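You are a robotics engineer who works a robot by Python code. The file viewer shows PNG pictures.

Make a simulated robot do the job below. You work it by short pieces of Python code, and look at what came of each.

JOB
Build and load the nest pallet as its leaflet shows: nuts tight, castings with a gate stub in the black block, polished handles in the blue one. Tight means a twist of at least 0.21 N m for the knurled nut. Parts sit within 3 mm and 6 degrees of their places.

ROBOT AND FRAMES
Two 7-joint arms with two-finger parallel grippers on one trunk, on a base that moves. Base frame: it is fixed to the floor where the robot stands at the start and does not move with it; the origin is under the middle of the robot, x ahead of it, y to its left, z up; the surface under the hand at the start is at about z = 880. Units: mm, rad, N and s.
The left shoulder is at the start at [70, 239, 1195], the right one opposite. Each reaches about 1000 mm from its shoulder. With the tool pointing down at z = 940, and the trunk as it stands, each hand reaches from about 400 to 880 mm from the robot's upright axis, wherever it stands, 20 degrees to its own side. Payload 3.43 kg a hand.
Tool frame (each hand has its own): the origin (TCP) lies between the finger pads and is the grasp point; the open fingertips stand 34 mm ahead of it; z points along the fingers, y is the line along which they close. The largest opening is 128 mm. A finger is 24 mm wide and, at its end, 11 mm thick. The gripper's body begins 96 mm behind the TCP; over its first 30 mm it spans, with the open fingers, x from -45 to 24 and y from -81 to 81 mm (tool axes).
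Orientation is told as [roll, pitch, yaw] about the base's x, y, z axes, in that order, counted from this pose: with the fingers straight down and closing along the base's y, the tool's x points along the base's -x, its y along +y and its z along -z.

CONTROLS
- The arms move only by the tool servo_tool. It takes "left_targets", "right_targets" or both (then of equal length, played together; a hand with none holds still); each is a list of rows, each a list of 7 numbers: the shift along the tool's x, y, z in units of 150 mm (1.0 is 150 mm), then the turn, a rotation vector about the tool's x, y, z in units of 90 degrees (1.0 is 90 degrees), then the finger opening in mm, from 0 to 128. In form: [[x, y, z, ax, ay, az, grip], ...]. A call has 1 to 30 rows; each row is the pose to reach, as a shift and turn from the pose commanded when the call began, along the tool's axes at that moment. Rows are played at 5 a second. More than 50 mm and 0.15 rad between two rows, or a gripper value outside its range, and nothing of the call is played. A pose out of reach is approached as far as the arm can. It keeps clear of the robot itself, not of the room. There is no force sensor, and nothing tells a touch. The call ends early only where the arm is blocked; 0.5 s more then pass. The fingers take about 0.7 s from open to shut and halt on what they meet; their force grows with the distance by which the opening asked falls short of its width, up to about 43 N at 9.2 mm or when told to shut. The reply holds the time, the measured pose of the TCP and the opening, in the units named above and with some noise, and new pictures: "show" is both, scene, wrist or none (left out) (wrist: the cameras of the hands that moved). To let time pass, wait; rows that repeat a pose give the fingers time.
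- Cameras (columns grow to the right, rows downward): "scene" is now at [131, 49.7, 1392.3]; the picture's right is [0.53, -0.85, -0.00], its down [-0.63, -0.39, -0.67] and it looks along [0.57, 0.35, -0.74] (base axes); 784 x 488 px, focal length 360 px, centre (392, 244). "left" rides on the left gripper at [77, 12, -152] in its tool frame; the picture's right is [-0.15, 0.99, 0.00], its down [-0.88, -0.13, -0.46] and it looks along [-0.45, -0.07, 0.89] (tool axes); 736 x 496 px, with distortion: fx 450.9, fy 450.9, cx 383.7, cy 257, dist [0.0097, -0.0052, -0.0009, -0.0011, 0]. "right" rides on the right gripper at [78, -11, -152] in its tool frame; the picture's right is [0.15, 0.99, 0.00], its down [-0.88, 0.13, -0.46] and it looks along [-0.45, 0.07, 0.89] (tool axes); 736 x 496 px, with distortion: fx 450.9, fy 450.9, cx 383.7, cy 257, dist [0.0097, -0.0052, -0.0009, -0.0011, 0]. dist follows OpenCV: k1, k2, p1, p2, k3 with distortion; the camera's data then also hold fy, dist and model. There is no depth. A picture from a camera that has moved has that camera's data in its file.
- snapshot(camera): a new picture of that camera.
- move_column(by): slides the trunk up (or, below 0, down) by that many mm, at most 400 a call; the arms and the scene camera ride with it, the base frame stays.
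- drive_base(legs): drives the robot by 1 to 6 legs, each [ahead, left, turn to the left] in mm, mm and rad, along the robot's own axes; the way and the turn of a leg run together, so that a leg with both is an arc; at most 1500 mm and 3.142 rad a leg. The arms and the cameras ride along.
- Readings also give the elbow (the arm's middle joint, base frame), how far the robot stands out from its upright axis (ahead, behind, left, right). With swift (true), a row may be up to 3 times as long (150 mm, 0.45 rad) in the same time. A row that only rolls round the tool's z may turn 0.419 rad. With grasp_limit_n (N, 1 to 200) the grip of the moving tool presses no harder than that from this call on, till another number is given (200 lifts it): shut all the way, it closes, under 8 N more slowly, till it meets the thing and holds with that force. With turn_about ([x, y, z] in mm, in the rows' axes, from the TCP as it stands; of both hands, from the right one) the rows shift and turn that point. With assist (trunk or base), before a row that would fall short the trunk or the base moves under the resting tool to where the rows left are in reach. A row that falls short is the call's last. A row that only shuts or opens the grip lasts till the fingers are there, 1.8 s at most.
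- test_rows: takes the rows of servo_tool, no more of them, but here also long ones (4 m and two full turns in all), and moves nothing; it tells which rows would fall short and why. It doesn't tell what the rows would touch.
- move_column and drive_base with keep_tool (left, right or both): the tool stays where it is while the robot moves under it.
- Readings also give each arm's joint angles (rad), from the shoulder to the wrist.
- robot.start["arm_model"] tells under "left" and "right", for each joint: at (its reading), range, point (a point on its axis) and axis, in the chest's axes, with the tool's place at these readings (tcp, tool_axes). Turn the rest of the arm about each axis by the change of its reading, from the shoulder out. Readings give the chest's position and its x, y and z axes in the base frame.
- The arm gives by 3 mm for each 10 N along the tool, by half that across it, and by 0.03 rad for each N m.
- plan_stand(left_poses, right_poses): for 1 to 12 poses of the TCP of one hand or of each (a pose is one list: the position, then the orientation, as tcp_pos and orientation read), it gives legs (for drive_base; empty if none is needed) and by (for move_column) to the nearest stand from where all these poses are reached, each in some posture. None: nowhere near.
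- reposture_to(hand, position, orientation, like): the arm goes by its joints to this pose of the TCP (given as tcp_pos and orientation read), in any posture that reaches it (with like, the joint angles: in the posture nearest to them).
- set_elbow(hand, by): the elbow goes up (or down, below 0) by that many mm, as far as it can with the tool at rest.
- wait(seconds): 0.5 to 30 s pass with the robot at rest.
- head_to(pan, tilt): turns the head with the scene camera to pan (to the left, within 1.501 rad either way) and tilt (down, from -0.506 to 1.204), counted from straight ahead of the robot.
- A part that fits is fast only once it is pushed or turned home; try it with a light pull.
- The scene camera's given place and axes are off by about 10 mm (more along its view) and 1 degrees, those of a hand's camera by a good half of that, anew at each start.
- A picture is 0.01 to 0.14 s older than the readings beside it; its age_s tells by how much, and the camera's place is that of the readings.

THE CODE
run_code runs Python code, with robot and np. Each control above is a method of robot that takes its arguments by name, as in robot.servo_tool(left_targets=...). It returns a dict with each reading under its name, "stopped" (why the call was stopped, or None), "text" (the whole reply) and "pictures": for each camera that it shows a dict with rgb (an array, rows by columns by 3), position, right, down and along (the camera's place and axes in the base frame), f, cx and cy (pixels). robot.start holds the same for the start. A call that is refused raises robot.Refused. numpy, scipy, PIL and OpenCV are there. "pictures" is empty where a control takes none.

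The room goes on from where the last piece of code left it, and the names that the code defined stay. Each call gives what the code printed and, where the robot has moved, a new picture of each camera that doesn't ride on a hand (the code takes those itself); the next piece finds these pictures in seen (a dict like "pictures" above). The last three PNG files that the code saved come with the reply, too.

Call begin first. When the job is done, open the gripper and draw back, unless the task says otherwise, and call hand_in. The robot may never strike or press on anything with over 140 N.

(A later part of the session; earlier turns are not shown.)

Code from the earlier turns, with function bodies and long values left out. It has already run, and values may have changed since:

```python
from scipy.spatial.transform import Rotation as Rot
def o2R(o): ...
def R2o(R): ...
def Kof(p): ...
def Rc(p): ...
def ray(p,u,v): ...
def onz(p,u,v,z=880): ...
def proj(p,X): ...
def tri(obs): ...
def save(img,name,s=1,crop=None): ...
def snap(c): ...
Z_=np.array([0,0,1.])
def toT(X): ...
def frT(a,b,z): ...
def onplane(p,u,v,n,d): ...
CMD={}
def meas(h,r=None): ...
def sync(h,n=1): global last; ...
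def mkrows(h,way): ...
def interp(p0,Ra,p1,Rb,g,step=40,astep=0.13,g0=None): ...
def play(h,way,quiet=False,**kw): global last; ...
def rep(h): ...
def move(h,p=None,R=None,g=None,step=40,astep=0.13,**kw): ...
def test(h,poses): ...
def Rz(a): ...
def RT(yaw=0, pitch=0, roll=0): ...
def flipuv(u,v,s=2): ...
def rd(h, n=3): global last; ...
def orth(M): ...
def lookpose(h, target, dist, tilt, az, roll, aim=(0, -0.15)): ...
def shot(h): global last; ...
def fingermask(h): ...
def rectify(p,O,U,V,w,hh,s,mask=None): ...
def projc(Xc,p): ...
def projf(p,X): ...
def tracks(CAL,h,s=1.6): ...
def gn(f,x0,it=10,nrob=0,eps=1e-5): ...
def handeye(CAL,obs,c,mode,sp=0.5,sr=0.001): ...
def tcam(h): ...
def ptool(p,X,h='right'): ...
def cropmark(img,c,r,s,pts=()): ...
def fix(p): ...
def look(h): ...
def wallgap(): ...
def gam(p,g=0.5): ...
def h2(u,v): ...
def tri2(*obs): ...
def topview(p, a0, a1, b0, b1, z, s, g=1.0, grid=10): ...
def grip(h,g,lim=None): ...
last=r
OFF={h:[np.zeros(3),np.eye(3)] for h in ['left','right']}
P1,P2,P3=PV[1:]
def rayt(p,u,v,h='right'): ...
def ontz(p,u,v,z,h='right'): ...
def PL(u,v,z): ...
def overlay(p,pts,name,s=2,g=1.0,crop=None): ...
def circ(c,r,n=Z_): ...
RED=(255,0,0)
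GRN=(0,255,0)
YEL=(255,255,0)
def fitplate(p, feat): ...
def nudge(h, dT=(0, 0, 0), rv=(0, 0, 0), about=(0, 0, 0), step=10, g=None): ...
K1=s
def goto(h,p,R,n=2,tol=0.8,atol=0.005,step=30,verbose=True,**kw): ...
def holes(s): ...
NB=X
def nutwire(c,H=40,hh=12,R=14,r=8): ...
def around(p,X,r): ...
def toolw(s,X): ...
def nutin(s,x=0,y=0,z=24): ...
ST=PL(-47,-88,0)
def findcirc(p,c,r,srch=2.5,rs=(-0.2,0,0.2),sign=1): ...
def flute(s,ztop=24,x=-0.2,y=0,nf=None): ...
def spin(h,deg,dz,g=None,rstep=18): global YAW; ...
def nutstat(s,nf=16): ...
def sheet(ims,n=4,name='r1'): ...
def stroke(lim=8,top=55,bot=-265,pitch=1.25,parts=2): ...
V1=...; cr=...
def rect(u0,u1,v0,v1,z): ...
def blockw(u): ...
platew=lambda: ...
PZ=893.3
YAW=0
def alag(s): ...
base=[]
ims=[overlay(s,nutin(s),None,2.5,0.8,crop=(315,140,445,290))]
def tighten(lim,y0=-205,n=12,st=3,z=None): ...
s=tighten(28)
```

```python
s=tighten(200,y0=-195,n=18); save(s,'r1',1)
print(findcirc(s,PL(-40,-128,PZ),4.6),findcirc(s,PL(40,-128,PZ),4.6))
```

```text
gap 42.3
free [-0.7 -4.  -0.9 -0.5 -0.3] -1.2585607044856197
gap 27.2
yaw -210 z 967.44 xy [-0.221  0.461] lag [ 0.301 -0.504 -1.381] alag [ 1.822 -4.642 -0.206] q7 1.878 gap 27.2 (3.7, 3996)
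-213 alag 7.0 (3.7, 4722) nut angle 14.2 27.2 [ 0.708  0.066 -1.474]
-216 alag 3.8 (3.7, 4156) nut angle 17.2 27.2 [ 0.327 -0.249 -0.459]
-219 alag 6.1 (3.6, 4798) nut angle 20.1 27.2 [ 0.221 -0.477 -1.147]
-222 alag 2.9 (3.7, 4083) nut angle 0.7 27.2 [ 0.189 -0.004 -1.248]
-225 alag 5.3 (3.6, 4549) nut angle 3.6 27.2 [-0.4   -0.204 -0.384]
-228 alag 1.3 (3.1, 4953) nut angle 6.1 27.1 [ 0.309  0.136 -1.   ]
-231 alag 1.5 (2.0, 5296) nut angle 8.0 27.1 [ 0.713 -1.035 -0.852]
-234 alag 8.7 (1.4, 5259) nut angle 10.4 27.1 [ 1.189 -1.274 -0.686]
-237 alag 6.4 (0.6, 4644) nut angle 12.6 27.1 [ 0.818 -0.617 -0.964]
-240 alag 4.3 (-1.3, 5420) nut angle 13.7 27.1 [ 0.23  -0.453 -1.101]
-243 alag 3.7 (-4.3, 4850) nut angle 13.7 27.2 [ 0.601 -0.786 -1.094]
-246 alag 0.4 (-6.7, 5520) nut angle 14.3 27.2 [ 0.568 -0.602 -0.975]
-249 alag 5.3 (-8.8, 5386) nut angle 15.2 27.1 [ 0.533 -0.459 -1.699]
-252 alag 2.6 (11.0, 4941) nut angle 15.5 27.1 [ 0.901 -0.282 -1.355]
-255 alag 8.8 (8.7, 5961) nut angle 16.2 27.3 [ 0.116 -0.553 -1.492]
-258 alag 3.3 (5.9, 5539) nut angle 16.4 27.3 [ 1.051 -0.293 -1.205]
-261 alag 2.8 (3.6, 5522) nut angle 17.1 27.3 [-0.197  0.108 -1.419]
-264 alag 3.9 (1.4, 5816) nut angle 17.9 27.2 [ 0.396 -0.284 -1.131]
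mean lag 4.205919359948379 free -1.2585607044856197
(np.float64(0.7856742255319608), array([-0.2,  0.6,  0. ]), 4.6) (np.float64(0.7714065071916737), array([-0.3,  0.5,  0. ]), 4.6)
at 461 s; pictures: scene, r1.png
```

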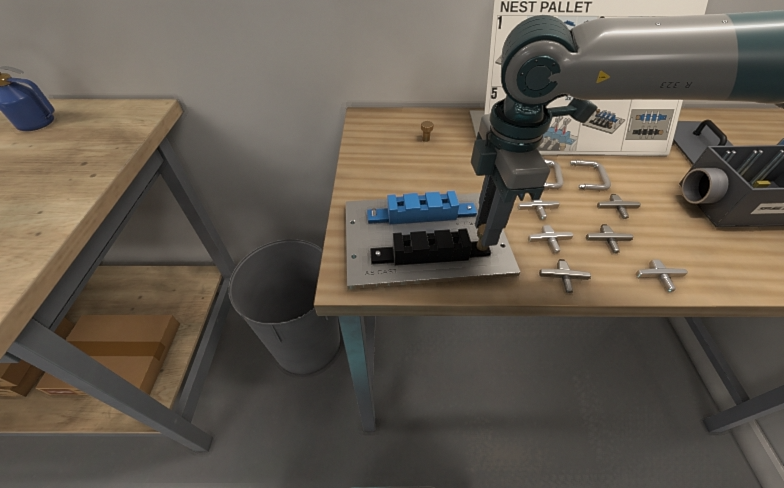

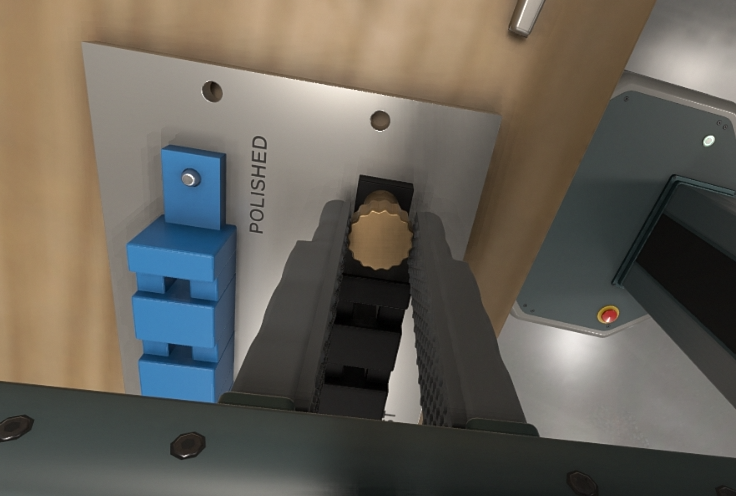

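```python
def slowtwist(n=16,st=0.25):
    out=[]
    for k in range(n):
        spin('right',-st,0); s=look('right'); f=flute(s,nf=16); out.append(alag(s))
        print('%.2f'%YAW,'alag %.1f'%out[-1],'q7',s['q'][6],f,'nut %.1f'%((f[0]-YAW)%22.5),s['gap'])
    return s
grip('right',42); spin('right',-235-YAW,0); spin('right',-3,0)
print('free'); slowtwist(8)
grip('right',0,200); print('gripped'); s=slowtwist(20)
```

```text
gap 42.1
free
-238.25 alag 0.8 q7 2.367 (4.8, 1196) nut 18.1 42.1
-238.50 alag -3.7 q7 2.372 (3.5, 4048) nut 17.0 42.1
-238.75 alag 1.5 q7 2.372 (3.9, 5962) nut 17.7 42.1
-239.00 alag -3.7 q7 2.377 (3.4, 5973) nut 17.4 42.1
-239.25 alag 0.6 q7 2.377 (3.3, 5401) nut 17.6 42.1
-239.50 alag -5.2 q7 2.384 (2.7, 5100) nut 17.2 42.1
-239.75 alag -0.2 q7 2.384 (2.6, 5066) nut 17.3 42.1
-240.00 alag -3.5 q7 2.402 (2.5, 5175) nut 17.5 42.1
gap 27.2
gripped
-240.25 alag -0.6 q7 2.402 (2.8, 4475) nut 18.1 27.2
-240.50 alag 1.6 q7 2.403 (2.8, 4549) nut 18.3 27.1
-240.75 alag 5.2 q7 2.405 (2.9, 4275) nut 18.7 27.1
-241.00 alag 7.6 q7 2.407 (2.8, 4679) nut 18.8 27.1
-241.25 alag 3.1 q7 2.414 (2.5, 4395) nut 18.8 27.1
-241.50 alag 3.6 q7 2.416 (2.4, 4845) nut 18.9 27.1
-241.75 alag 7.1 q7 2.419 (2.4, 4963) nut 19.2 27.1
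-242.00 alag 7.5 q7 2.421 (2.4, 4636) nut 19.4 27.1
-242.25 alag 2.1 q7 2.429 (2.1, 4935) nut 19.3 27.1
-242.50 alag 3.7 q7 2.433 (2.1, 5033) nut 19.6 27.1
-242.75 alag 6.9 q7 2.435 (2.0, 5464) nut 19.8 27.1
-243.00 alag 8.1 q7 2.438 (1.9, 5256) nut 19.9 27.1
-243.25 alag 3.5 q7 2.445 (1.8, 5409) nut 20.1 27.1
-243.50 alag 4.1 q7 2.45 (1.7, 5141) nut 20.2 27.1
-243.75 alag 6.9 q7 2.454 (1.7, 5211) nut 20.4 27.1
-244.00 alag 7.4 q7 2.456 (1.7, 5192) nut 20.7 27.1
-244.25 alag 3.7 q7 2.464 (1.5, 5298) nut 20.8 27.1
-244.50 alag 4.9 q7 2.468 (1.6, 4830) nut 21.1 27.1
-244.75 alag 4.9 q7 2.471 (1.5, 4856) nut 21.2 27.1
-245.00 alag 7.0 q7 2.473 (1.5, 4845) nut 21.5 27.1
at 490 s; pictures: scene
```

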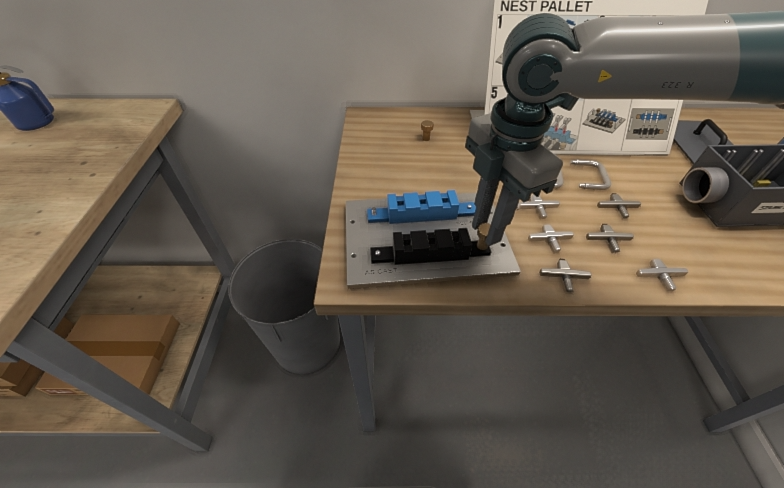

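```python
def slowstroke(y0=-225,n=6,st=2.25,rstep=0.3):
    grip('right',36); spin('right',y0+3-YAW,0); spin('right',-3,0)
    grip('right',0,200); s=look('right'); f0=flute(s,nf=16)[0]; y_0=YAW; L=[];A=[];G=[]
    for k in range(n):
        spin('right',-st,0,rstep=rstep); s=look('right'); f=flute(s,nf=16)[0]; L.append(alag(s)); G.append(s['gap'])
        slip=-((f-f0+11.25)%22.5-11.25); f0=f; A.append(st-slip)
    print('start phase',f0,'adv',np.round(A,1),'sum %.1f'%sum(A),'lag',np.round(L,1),'mean %.1f'%np.mean(L[1:]),'lat',toT(s['tp']-CMD['right'][0]),G[-1])
    return s
for y0 in [-225,-235,-245,-230]: s=slowstroke(y0)
```

```text
gap 36.2
gap 27.3
start phase -9.6 adv [1.2 1.1 0.8 1.2 1.2 1.2] sum 6.6 lag [8.6 7.1 4.1 7.8 8.1 9.2] mean 7.3 lat [ 0.862 -0.591 -1.083] 27.3
gap 36.0
gap 27.1
start phase 7.9 adv [1.6 1.1 1.2 0.9 0.7 0.7] sum 6.0 lag [ 8.4  9.7 10.3  8.   7.   2.8] mean 7.6 lat [ 0.439 -1.855 -0.56 ] 26.8
gap 36.2
gap 26.9
start phase 2.6 adv [1.3 0.8 0.8 1.1 0.8 0.9] sum 5.7 lag [2.9 1.9 2.9 9.7 6.  5.5] mean 5.2 lat [ 1.158 -1.282 -1.283] 27.1
gap 36.2
gap 27.0
start phase 0.3 adv [1.2 1.1 0.9 0.6 1.4 0.8] sum 6.1 lag [ 8.6  8.7  9.8  5.2  9.9 11.2] mean 8.9 lat [ 0.259 -1.055 -1.524] 26.9
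at 562 s; pictures: scene
```

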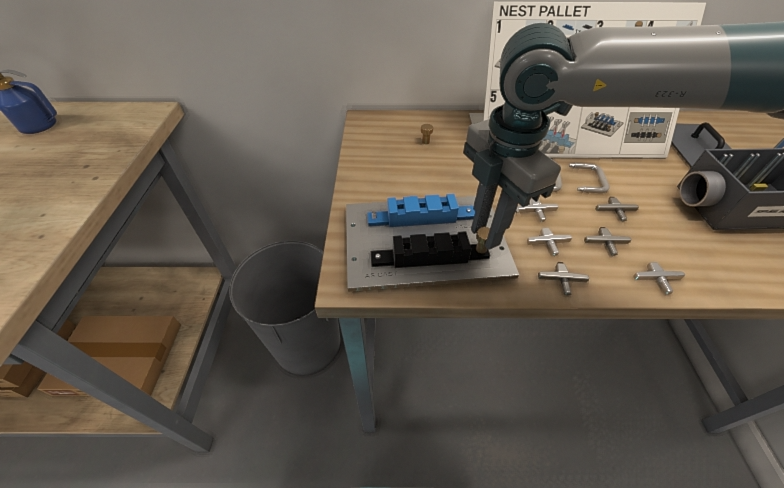

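```python
def lagrun(n=12,st=1.1,rstep=0.3):
    L=[];Q=[]
    for k in range(n):
        spin('right',-st,0,rstep=rstep); s=look('right'); L.append(alag(s))
    return np.array(L),s
for y0 in [-240,-225]: s=slowstroke(y0)
grip('right',36); spin('right',-227-YAW,0); spin('right',-3,0)
Lf_,s=lagrun(); print('free',Lf_.round(1),Lf_.mean())
spin('right',-227-YAW,0); spin('right',-3,0); grip('right',0,200); spin('right',-1.5,0,rstep=0.3)
Lg,s=lagrun(); print('grip',Lg.round(1),Lg.mean(),'torque',(Lg.mean()-Lf_.mean())/30)
print(findcirc(s,PL(-40,-128,PZ),4.6)); save(s,'r1',1)
```

```text
gap 36.1
gap 27.3
start phase -5.1 adv [1.8 0.8 1.2 0.6 0.8 0.6] sum 5.7 lag [8.2 5.4 6.8 8.4 8.  6.4] mean 7.0 lat [ 0.42  -0.866 -1.303] 27.3
gap 36.3
gap 27.0
start phase -8.4 adv [1.3 0.3 0.6 1.1 0.8 0.9] sum 5.1 lag [6.3 3.9 2.1 7.1 9.1 5.3] mean 5.5 lat [ 0.43  -1.313 -1.95 ] 26.9
gap 36.2
free [-3.6  1.1  0.7 -2.5 -0.5  3.6 -3.4 -1.2 -0.6 -0.8 -0.4 -2.9] -0.8723073927366668
gap 27.2
grip [3.9 7.4 1.9 7.9 6.9 9.2 6.3 9.  7.7 9.8 1.1 6.8] 6.487250391918473 torque 0.245318592821838
(np.float64(0.7547584960897646), array([-0.2,  0.4,  0. ]), 4.6)
at 645 s; pictures: scene, r1.png
```

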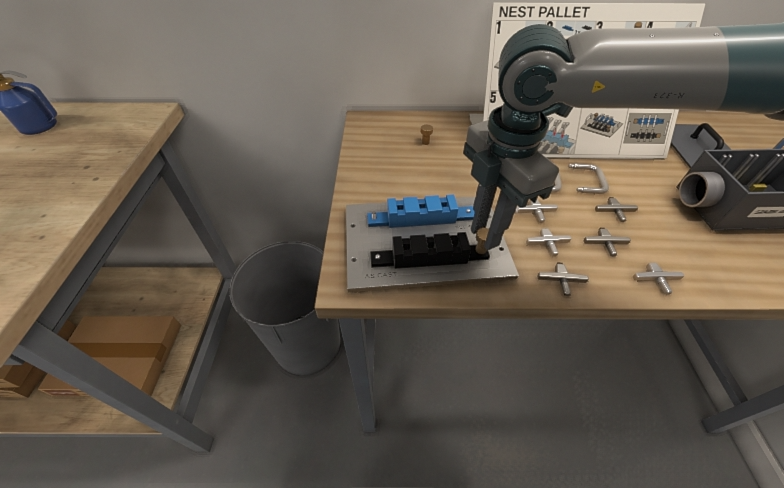

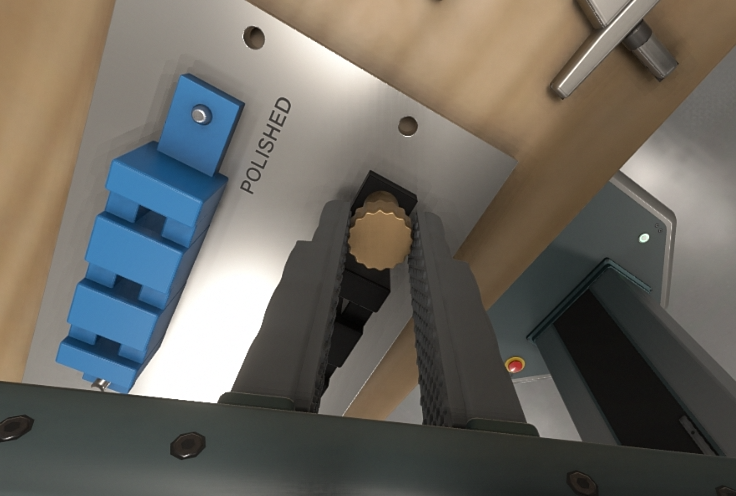

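```python
grip('right',38); spin('right',-45-YAW,0,rstep=22); spin('right',-3,0)
grip('right',0,200); s=look('right'); f0=flute(s,nf=16); print(f0); f0=f0[0]; A=[];L=[]
for k in range(20):
    st=10
    spin('right',-st,0,rstep=2.5); s=look('right'); f=flute(s,nf=16); L.append(alag(s))
    adv=((f[0]-f0+st)+6)%22.5-6; f0=f[0]; A.append(adv); print(round(YAW),'adv %.1f'%adv,f,'lag %.1f'%L[-1],s['gap'],toT(s['tp']-CMD['right'][0]))
print(sum(A),np.mean(L),findcirc(s,PL(-40,-128,PZ),4.6))
```

```text
gap 38.3
gap 27.0
(5.8, 3136)
-58 adv 3.5 (-0.7, 5240) lag 3.6 26.9 [ 0.323 -0.607 -1.462]
-68 adv -0.7 (11.1, 5706) lag 3.6 26.9 [ 0.744 -0.819 -0.566]
-78 adv 1.6 (2.7, 8594) lag 4.3 27.0 [ 1.51  -1.032 -1.25 ]
-88 adv 1.2 (-6.1, 1972) lag 3.6 27.0 [ 0.723 -1.672 -2.063]
-98 adv -0.2 (6.2, 6310) lag 6.0 27.0 [ 1.126 -1.213 -1.622]
-108 adv 2.4 (-1.4, 1850) lag 7.1 27.0 [ 1.372 -1.345 -1.157]
-118 adv -1.8 (9.3, 2281) lag 2.4 26.9 [ 0.299 -1.18  -1.202]
-128 adv 1.8 (1.1, 1854) lag 4.3 26.9 [ 0.928 -0.907 -2.067]
-138 adv -1.1 (-10.0, 861) lag 7.8 27.0 [ 0.895 -0.968 -1.503]
-148 adv 0.8 (3.3, 448) lag 8.8 27.0 [ 1.305 -0.074 -0.994]
-158 adv 15.6 (8.9, 320) lag 7.7 27.0 [ 0.747 -0.58  -1.376]
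-168 adv 9.3 (8.2, 368) lag 5.4 27.0 [ 0.909 -1.079 -1.465]
-178 adv 0.8 (-1.0, 1902) lag 5.1 26.9 [ 0.817 -0.704 -1.226]
-188 adv -0.8 (10.7, 2479) lag 5.5 26.9 [ 1.502 -1.374 -1.816]
-198 adv 1.1 (1.8, 3328) lag 6.4 26.9 [ 1.688 -1.243 -1.449]
-208 adv 1.9 (-6.3, 3019) lag 8.8 27.0 [ 0.75  -0.586 -1.583]
-218 adv -0.3 (5.9, 4160) lag 5.9 27.0 [ 0.439 -0.762 -1.465]
-228 adv 1.6 (-2.5, 3731) lag 5.4 27.0 [ 0.302 -0.7   -1.744]
-238 adv 0.0 (10.0, 4960) lag 8.9 26.9 [ 0.828 -1.031 -1.641]
-248 adv 0.3 (0.3, 2371) lag 5.9 26.9 [ 0.993 -1.136 -0.887]
37.0 5.828161999171274 (np.float64(0.7312461538392651), array([-0.1,  1. ,  0. ]), 4.6)
at 688 s; pictures: scene
```

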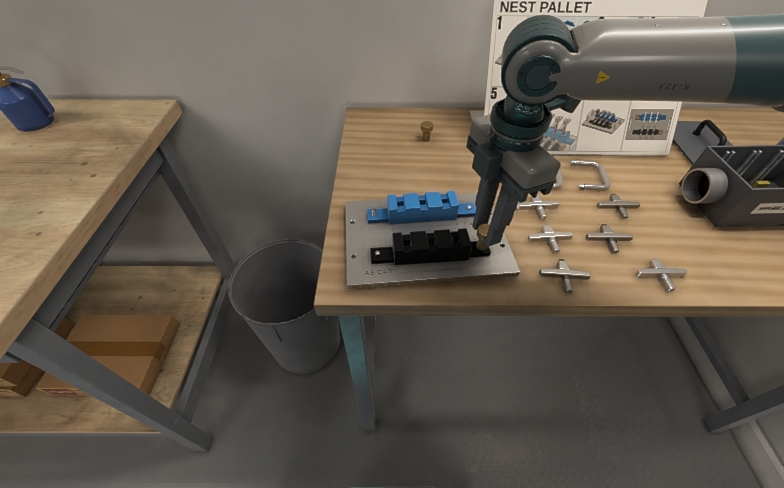

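```python
grip('right',42); nudge('right',(0,0,70),step=20); spin('right',-60-YAW,0,rstep=22)
c=NB.copy(); c[2]=0
test('right',[(c+Z_*1020,RT(-60)),(c+Z_*944,RT(-60))])
print(last['trunk travel left (down, up)'],last['chest position'],last['stands out'])
print(robot.plan_stand(right_poses=[list(c+Z_*z)+list(R2o(RT(-60))) for z in (944,1020)]+[list(PL(47,88,970))+list(R2o(RT(0)))])['text'])
```

```text
gap 42.1
right hand would fall short: row 2, 3 (row 2: the arm is stretched; short by 62.0 mm and 0.0 rad; no clear posture reaches the last pose from here; it does with the base 200.0 mm ahead and 0.0 to the left; with assist the robot looks for a place from which the rows are in reach)
[-660.0, 280.0] [-242.1, 670.6, 1182.5] [601.0, 299.0, 681.0, 547.0]
legs: [[150.0, 0.0, 0.0], [0.0, 0.0, 0.262]]
by: 0.0
at 693 s; pictures: scene
```

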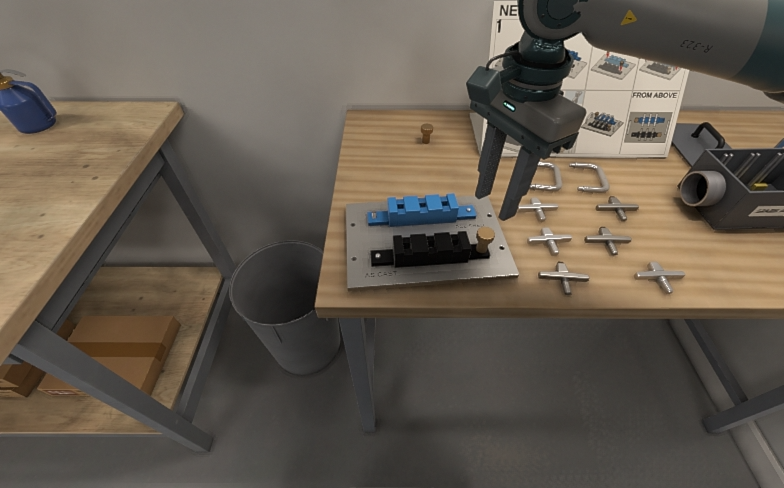

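```python
S3=seen['scene']
print('leg foot',toT(onz(S3,368,431,0)),'bin',toT(onz(S3,305,374,0)))
# base corners seen from two wrist views
X,e=tri2((K1,(1426,171)),(P1,(113,226)));print('base lamp',toT(X),e)
for uv in [(320,308),(366,240),(105,280)]: print(toT(onz(P1,*h2(*uv),X[2]-20)))
for uv in [(1140,90),(1225,38),(1000,460),(1030,545),(1228,586)]: print(toT(onz(K1,*h2(*uv),X[2]-20)))
```

```text
leg foot [472.141 796.169   0.   ] bin [ 672.828 1048.41     0.   ]
base lamp [-91.62  508.989 255.867] 0.6
[107.402 443.167 235.867]
[164.038 525.901 235.867]
[-126.572  442.683  235.867]
[195.487 503.174 235.867]
[137.043 445.81  235.867]
[196.622 890.033 235.867]
[125.403 985.63  235.867]
[-127.054  985.124  235.867]
at 693 s; pictures: none, as the robot has not moved
```

```python
nudge('right',(0,0,30),step=20)
r=robot.drive_base(legs=[[130,0,0],[0,0,0.12]]); last=r; print(r['stopped'],r['robot x, y, heading'])
def resync():
    sync('left');sync('right'); s=look('right'); CMD['right'][0]=s['tp'].copy()
resync()
print(toT(CMD['right'][0]),toT(CMD['left'][0]))
test('right',[(c+Z_*1020,RT(-60)),(c+Z_*944,RT(-60))])
OFF['right']=[np.zeros(3),np.eye(3)]
move('right',frT(850,650,1030),RT(-90),g=60); M1=look('right'); print(toT(last['right_elbow']))
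overlay(M1,nutwire(NB,40),'r1',2)
```

```text
None [-123.4, 716.0, 0.461]
[ 673.395  620.821 1067.34 ] [ 452.542 1210.044 1223.5  ]
every row is in reach
right pos [ 577.3  899.5 1031. ] T [ 847.865  650.769 1031.   ] err [-2.269  0.     1.   ] aerr [-0.     0.001 -0.004] gap 60.2 q [1.655, 0.426, -1.48, 1.307, -1.532, 1.709, -0.56]
[ 638.509  384.547 1222.6  ]
at 701 s; pictures: scene, r1.png
```

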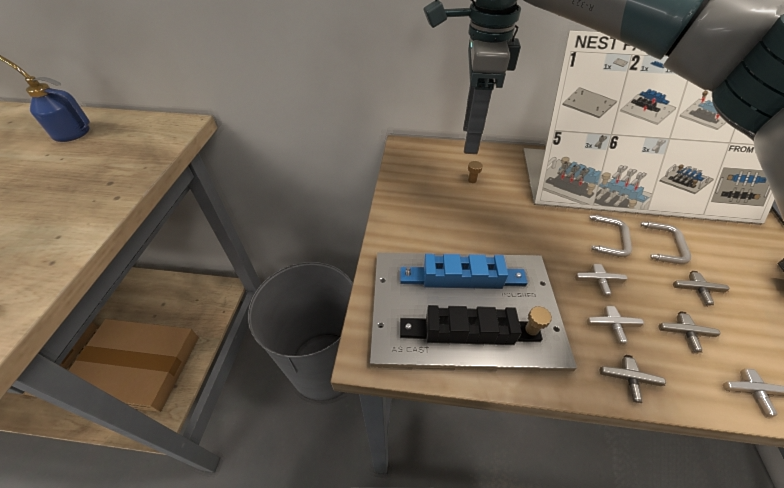

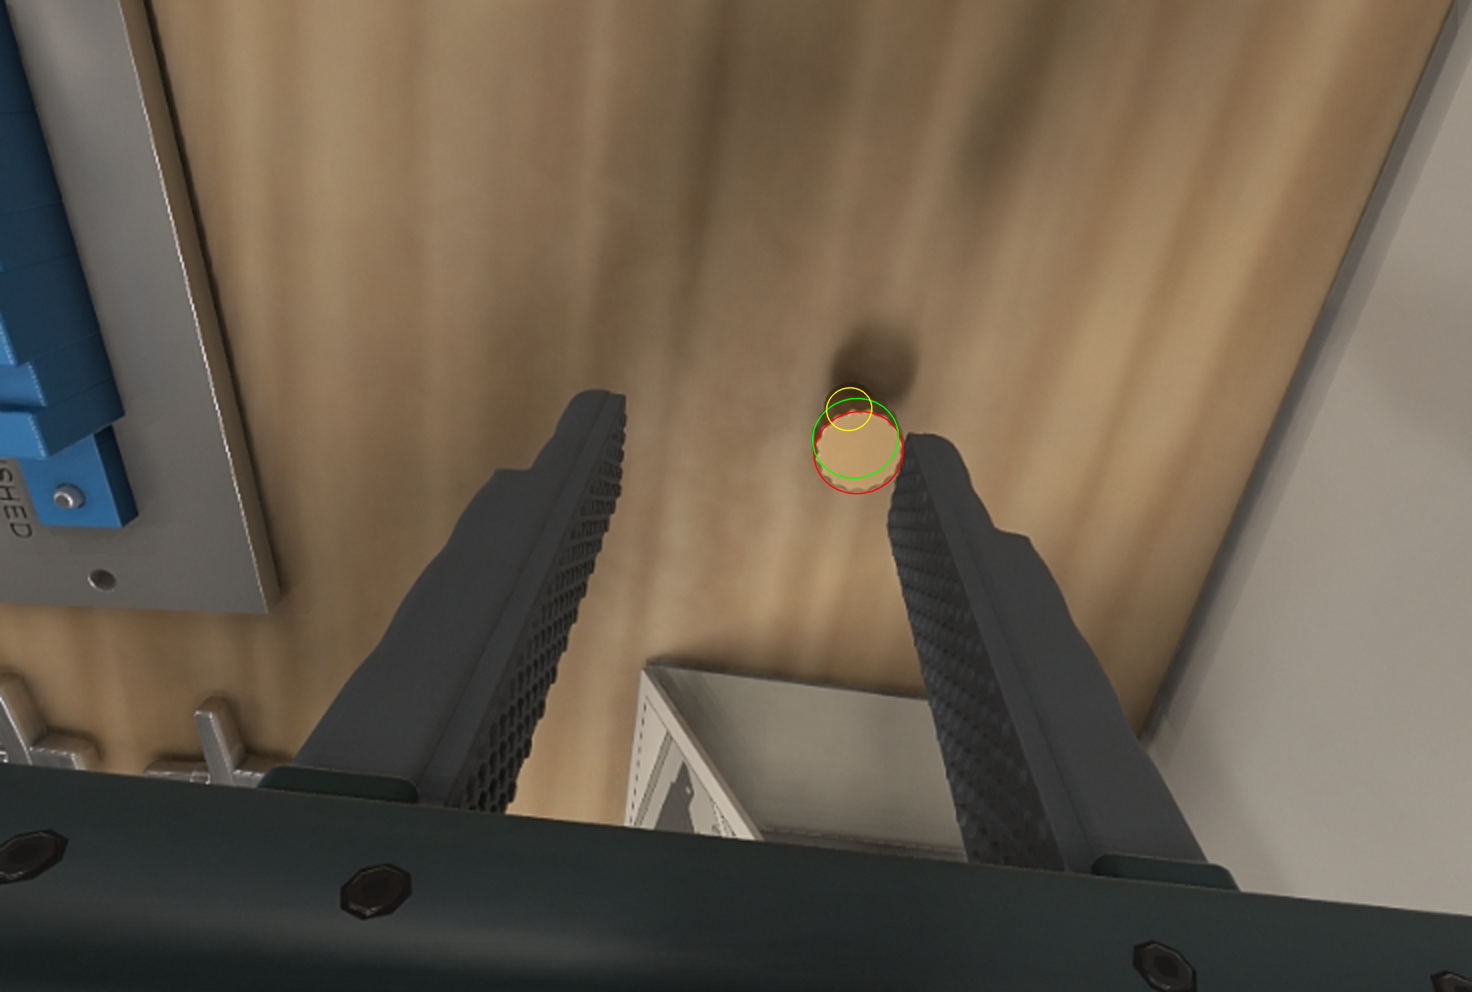

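```python
NB=onz(M1,*h2(858,451),920.3); print(toT(NB)); c=NB.copy(); c[2]=0; Rn=RT(-90)
move('right',c+Z_*990,Rn,g=50,step=20,quiet=True)
s=goto('right',c+Z_*966,Rn,step=12); print(toT(last['right_elbow']))
overlay(s,nutwire(NB,40),'r1',6,crop=around(s,NB,60))
```

```text
[880.776 625.687 920.3  ]
right at [880.097 625.7   965.306] err [-0.679  0.013 -0.694] aerr [-1.911  0.127 -2.455] it 2 off [0.984 0.303 0.115] gap 50.2
[ 638.249  380.283 1184.3  ]
at 707 s; pictures: scene, r1.png
```

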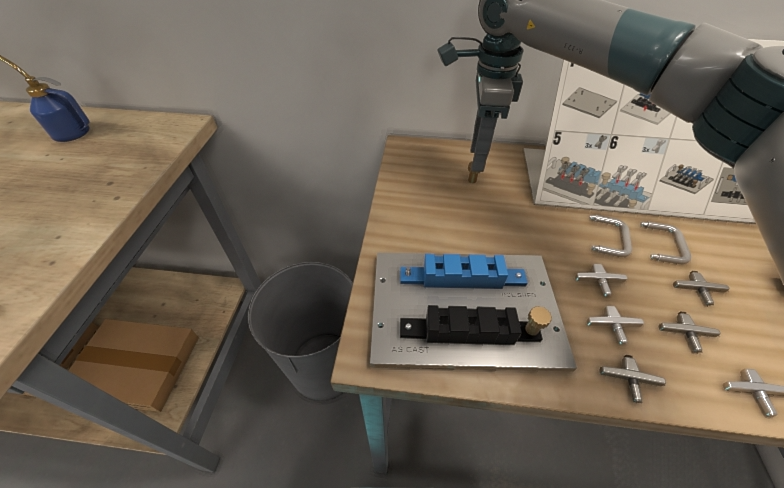

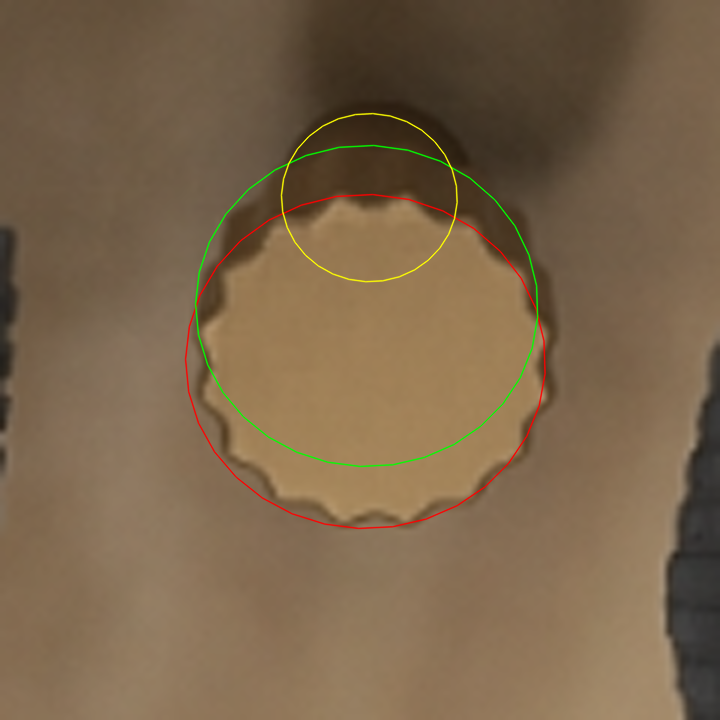

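```python
cr=around(s,NB,60); NB=onz(s,cr[0]+378/6-0.5,cr[1]+358/6-0.5,920.3); c=NB.copy(); c[2]=0; print(toT(NB))
s=goto('right',c+Z_*944.7,Rn,step=10); a=s
grip('right',34);grip('right',0,15)
b_=look('right'); print(toT(b_['tp']))
d=nudge('right',(0,0,25),step=8)
save(np.hstack([overlay(p,nutin(p),None,4,0.8,crop=(315,160,445,290)) for p in [a,b_,d]]),'r1')
```

```text
[881.638 626.534 920.3  ]
right at [881.408 626.952 944.673] err [-0.231  0.418 -0.027] aerr [-1.979  1.154 -2.953] it 1 off [ 1.422 -0.016  0.139] gap 50.2
gap 33.9
gap 27.6
[881.852 626.683 944.721]
at 714 s; pictures: scene, r1.png
```

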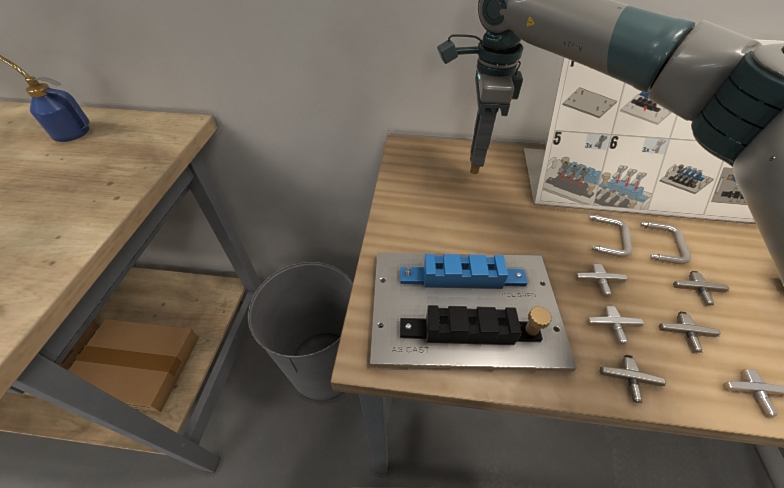

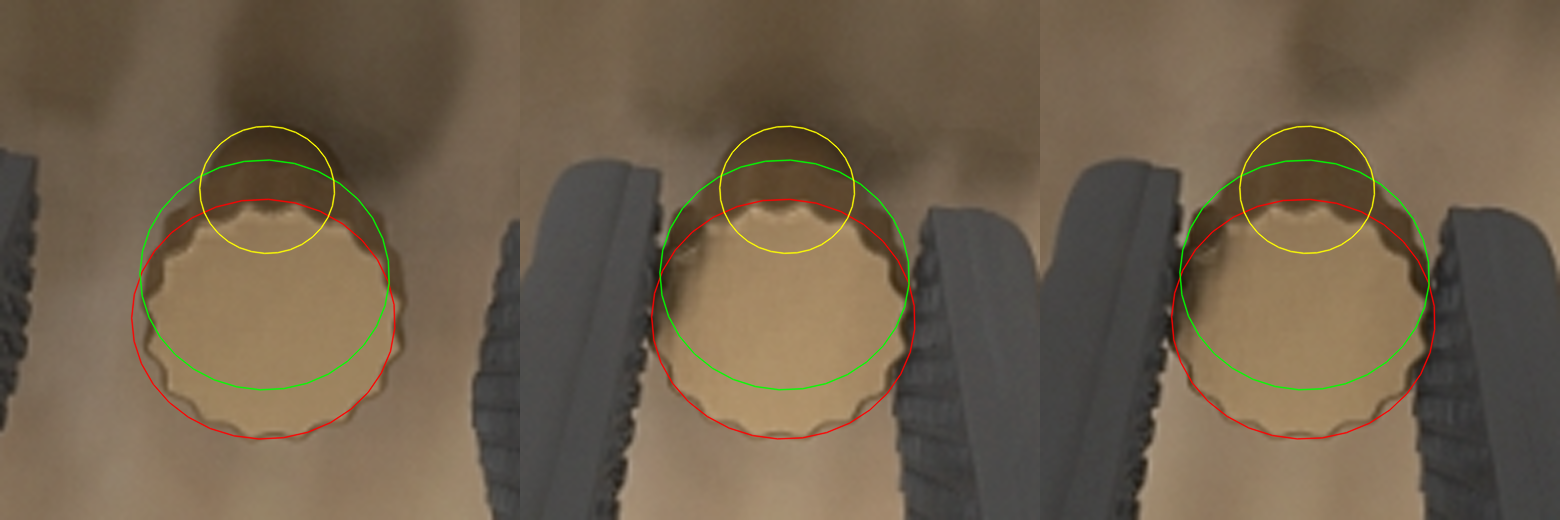

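```python
nudge('right',(0,0,65),step=20)
ST=PL(47,88,0)
move('right',ST+Z_*1030,RT(0),step=30); YAW=0
q7=last['right_joint angles'][6]; top=round(np.rad2deg(q7+2.75)); bot=top-320; print(top,bot)
spin('right',top,0); Rn=RT(top)
s=goto('right',ST+Z_*1022,Rn); print(s['q'])
bs=[findcirc(s,PL(u,128,PZ),4.6,sign=0) for u in (-40,40)];print(bs)
overlay(s,[(circ(ST+Z_*915.5,3),RED),(circ(ST+Z_*902.5,4),GRN)]+platew(),'r1',3,0.7,crop=(150,0,650,330))
```

```text
right pos [ 318.5  903.  1030.7] T [ 605.551  741.727 1030.7  ] err [-0.758  0.488  0.7  ] aerr [ 0.    -0.003 -0.004] gap 27.6 q [1.648, 0.37, -1.412, 2.032, -1.429, 1.707, -1.342]
81 -239
right at [ 604.773  741.519 1022.243] err [-1.326  0.508  0.243] aerr [ 5.911 -2.917  4.649] it 2 off [ 1.688 -0.181  0.257] gap 27.6
[1.62, 0.372, -1.408, 2.042, -1.457, 1.705, -2.761]
[(np.float64(0.5256277088236055), array([0.8, 0.7, 0. ]), 4.3999999999999995), (np.float64(0.22303795532041928), array([-2.5,  0.5,  0. ]), 4.6)]
at 724 s; pictures: scene, r1.png
```

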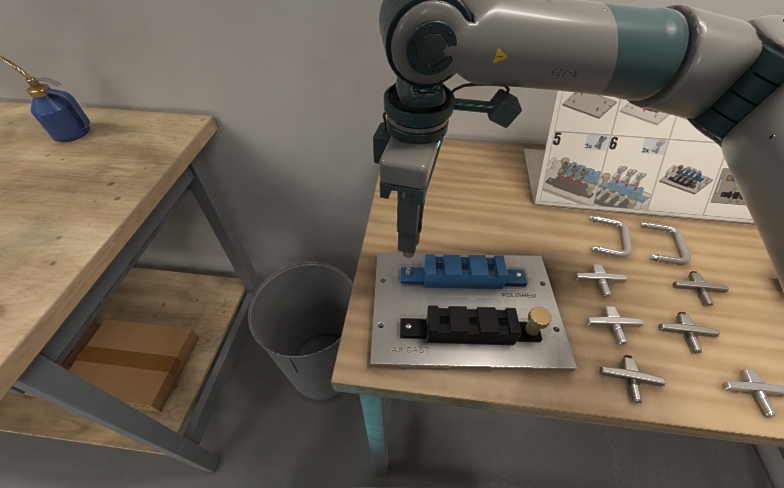

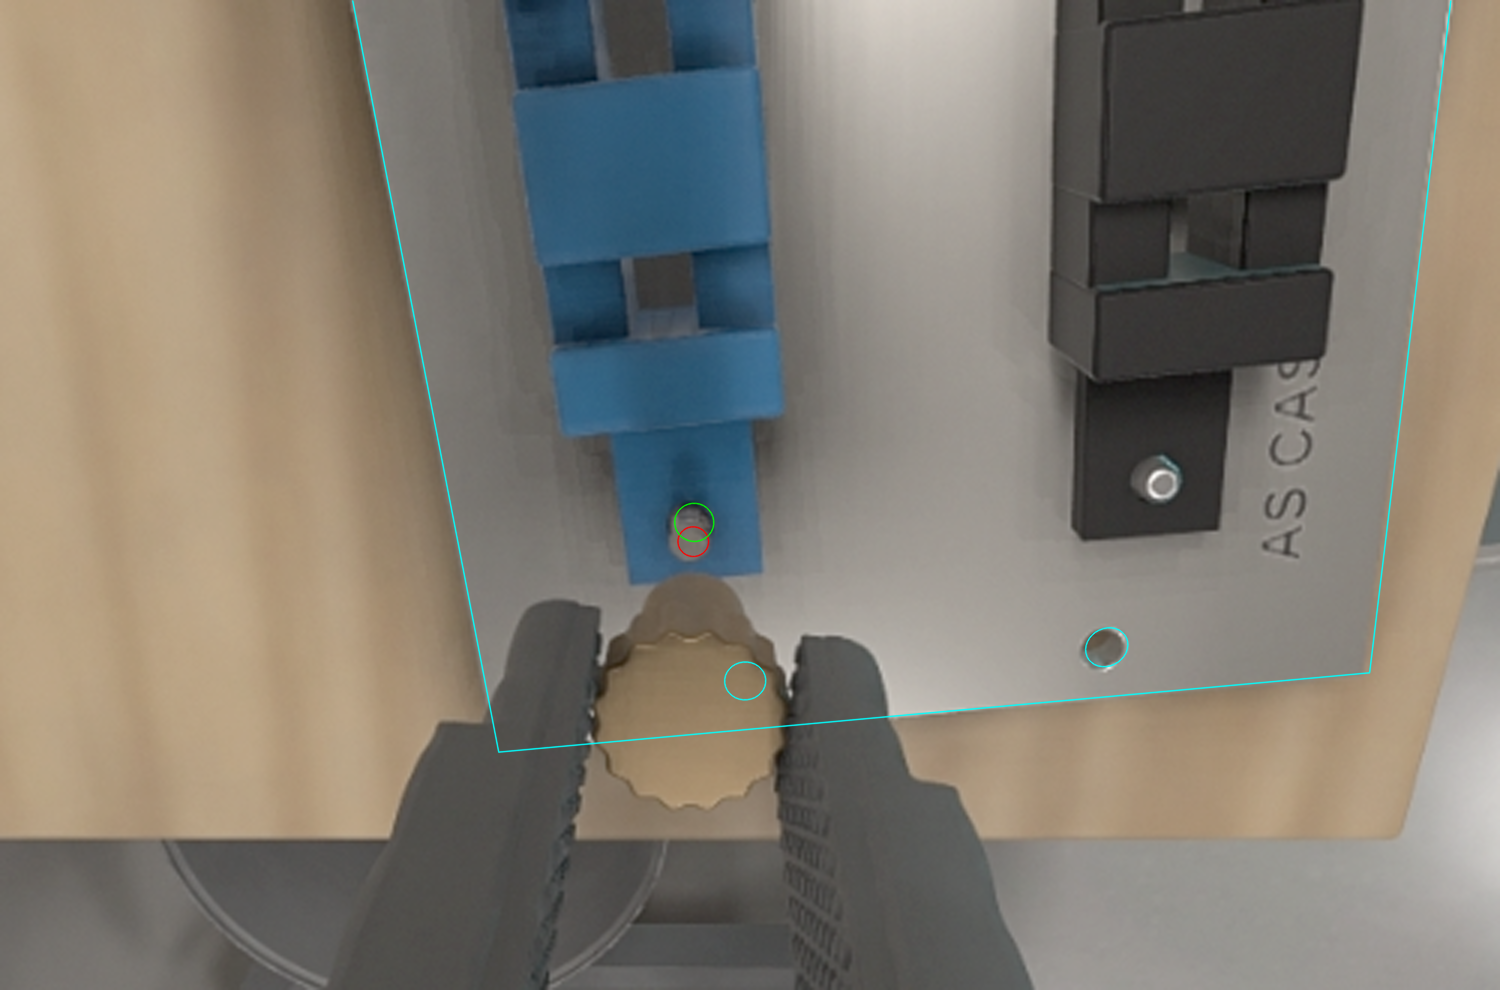

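```python
ST=PL(47,88,0)+np.array([0.7,0.5,0])
s=goto('right',ST+Z_*984,Rn,step=12)
def nuterr(s):
    b=findcirc(s,PL(-40,128,PZ),4.6,sign=0); return toolw(s,(0,0,64))-PL(47,88,0)-b[1],b
for i in range(3):
    e,b=nuterr(s); print(toT(e),b)
    if np.linalg.norm(e[:2])<0.45: break
    t=toT(e); s=nudge('right',(-t[0]*0.8,-t[1]*0.8,0))
ims=[]
if np.linalg.norm(e[:2])<0.8:
    l0=(s['tp']-CMD['right'][0])[2]
    for dz in [3,2,2,2,2,2,2]:
        s=nudge('right',(0,0,-dz),step=3); e,b=nuterr(s)
        lag=(s['tp']-CMD['right'][0])[2]
        print(toT(s['tp']),round(lag,2),toT(e))
        ims.append(overlay(s,nutin(s),None,3,0.8,crop=(315,140,445,290)))
        if lag>1.5: break
    sheet(ims)
```

```text
right at [605.974 740.808 984.13 ] err [-0.952 -0.437  0.13 ] aerr [-0.026  6.192 -2.285] it 2 off [1.714 0.154 0.564] gap 27.6
[ -1.258  -0.115 920.132] (np.float64(0.5384663165998806), array([0.7, 0.3, 0. ]), 4.3999999999999995)
[ -0.131  -0.182 921.389] (np.float64(0.5474072931905584), array([0.7, 0.9, 0. ]), 4.3999999999999995)
[608.629 740.727 981.703] -0.3 [ -0.27   -0.154 917.703]
[607.125 741.011 979.568] -0.43 [ -0.004  -0.231 915.569]
[607.948 740.962 976.984] -1.02 [ -0.13   -0.198 912.985]
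[607.697 740.805 975.517] -0.48 [  0.077  -0.562 911.519]
[607.189 740.707 973.608] -0.39 [ -0.716  -0.695 909.609]
[607.158 740.711 973.567] 1.56 [ -0.713  -0.567 909.568]
at 735 s; pictures: scene, r1.png
```

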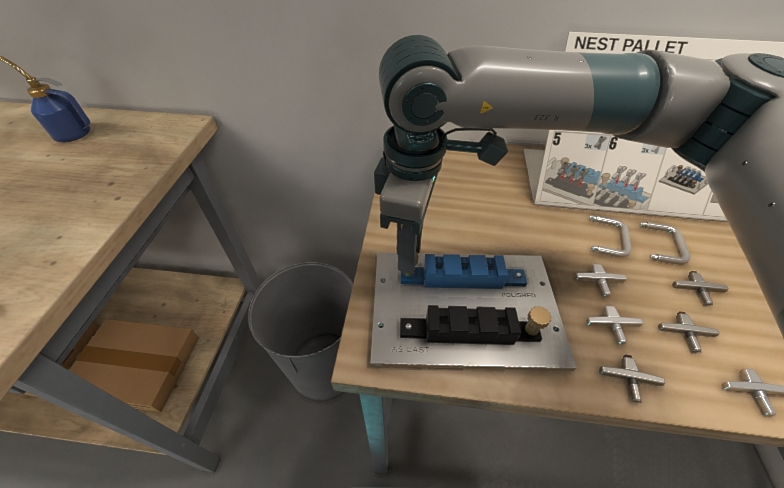

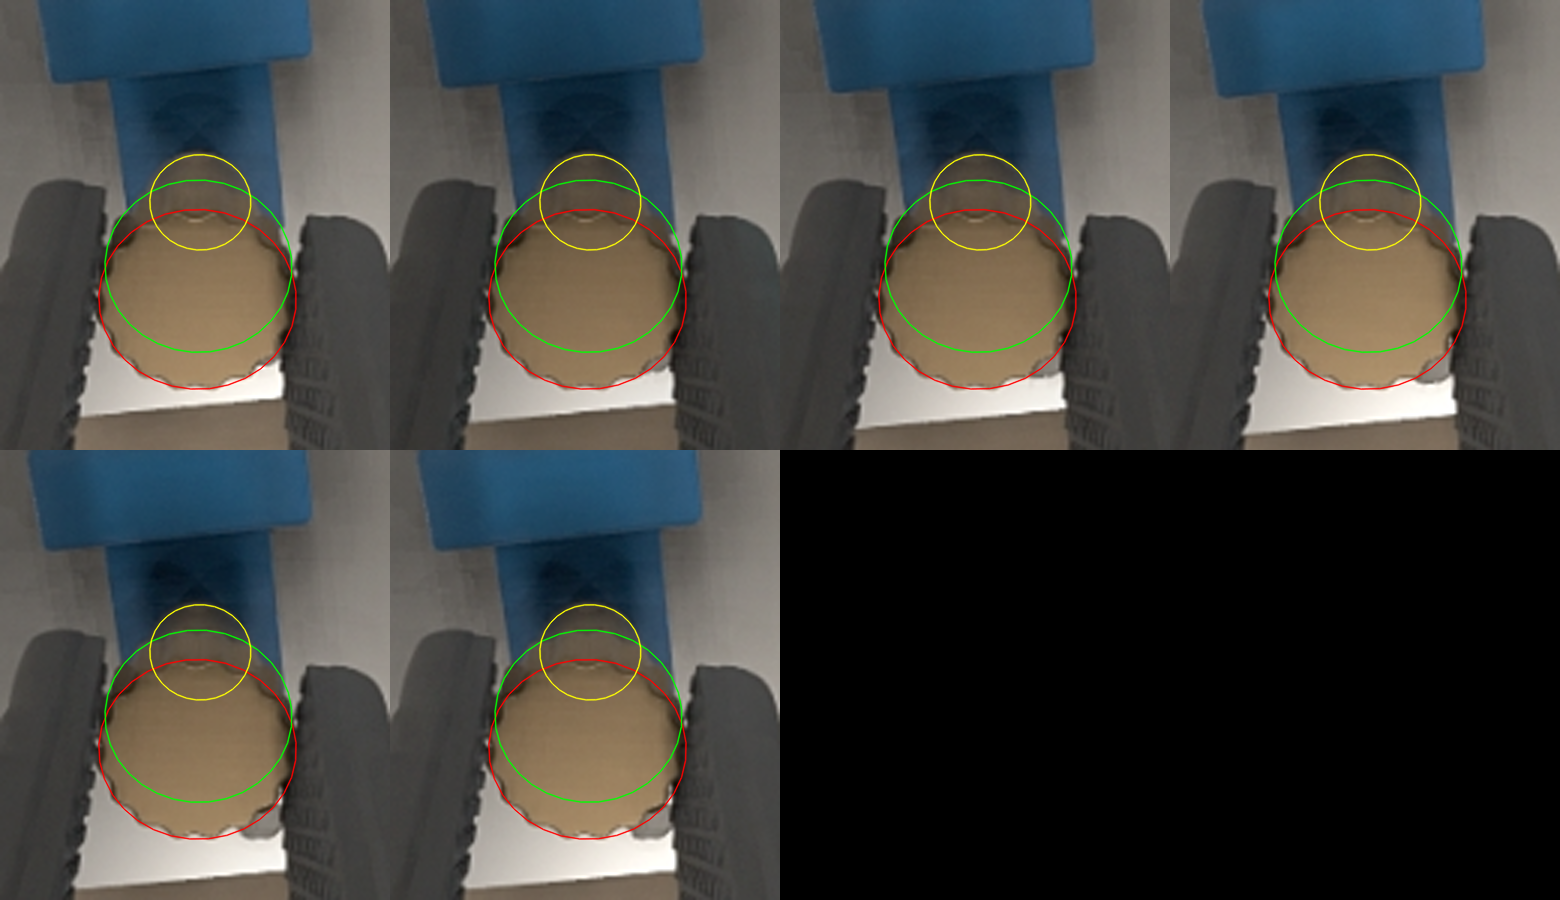

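```python
ims=[]
for k in range(6):
    r=spin('right',-53,-1.3*53/360); s=look('right'); nutstat(s)
    ims.append(overlay(s,nutin(s),None,3,0.8,crop=(315,140,445,290)))
    if r['stopped']: break
for dz in [2,1.5,1.0]:
    s=nudge('right',(0,0,dz),step=3); nutstat(s)
ims.append(overlay(s,nutin(s),None,3,0.8,crop=(315,140,445,290)))
s=nudge('right',(0,0,-2.5),step=3); nutstat(s)
sheet(ims,4)
```

```text
yaw 28 z 973.83 xy [-0.122  0.05 ] lag [-1.979  0.522  2.02 ] alag [-2.318  1.742  0.961] q7 -1.845 gap 27.6 (3.4, 397)
yaw -25 z 973.32 xy [-0.571 -0.213] lag [-2.427  0.259  1.698] alag [-1.089  0.726  1.613] q7 -0.922 gap 27.6 (3.5, 888)
yaw -78 z 973.10 xy [-0.422  0.82 ] lag [-2.278  1.292  1.671] alag [-3.112  2.089  3.984] q7 0.0 gap 27.6 (3.6, 2955)
yaw -131 z 972.64 xy [0.067 0.897] lag [-1.789  1.369  1.406] alag [-4.01  -1.252  4.061] q7 0.927 gap 27.6 (-1.4, 1176)
yaw -184 z 972.82 xy [0.404 0.092] lag [-1.452  0.564  1.778] alag [-2.477 -1.511  2.474] q7 1.854 gap 27.6 (-8.3, 451)
yaw -237 z 971.89 xy [-0.192 -0.216] lag [-2.049  0.256  1.037] alag [-5.992  1.16   4.028] q7 2.775 gap 27.6 (4.5, 1003)
yaw -237 z 971.98 xy [-0.198 -0.253] lag [-2.054  0.219 -0.875] alag [-6.196  1.094  4.11 ] q7 2.777 gap 27.6 (4.3, 1130)
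yaw -237 z 971.97 xy [-0.197 -0.26 ] lag [-2.053  0.212 -2.379] alag [-6.229  1.063  4.13 ] q7 2.779 gap 27.6 (4.5, 1030)
yaw -237 z 971.98 xy [-0.191 -0.223] lag [-2.048  0.249 -3.378] alag [-6.328  1.121  4.104] q7 2.779 gap 27.6 (4.3, 1057)
yaw -237 z 971.95 xy [-0.211 -0.27 ] lag [-2.067  0.202 -0.903] alag [-5.761  1.183  3.912] q7 2.777 gap 27.6 (4.8, 1099)
at 750 s; pictures: scene, r1.png
```

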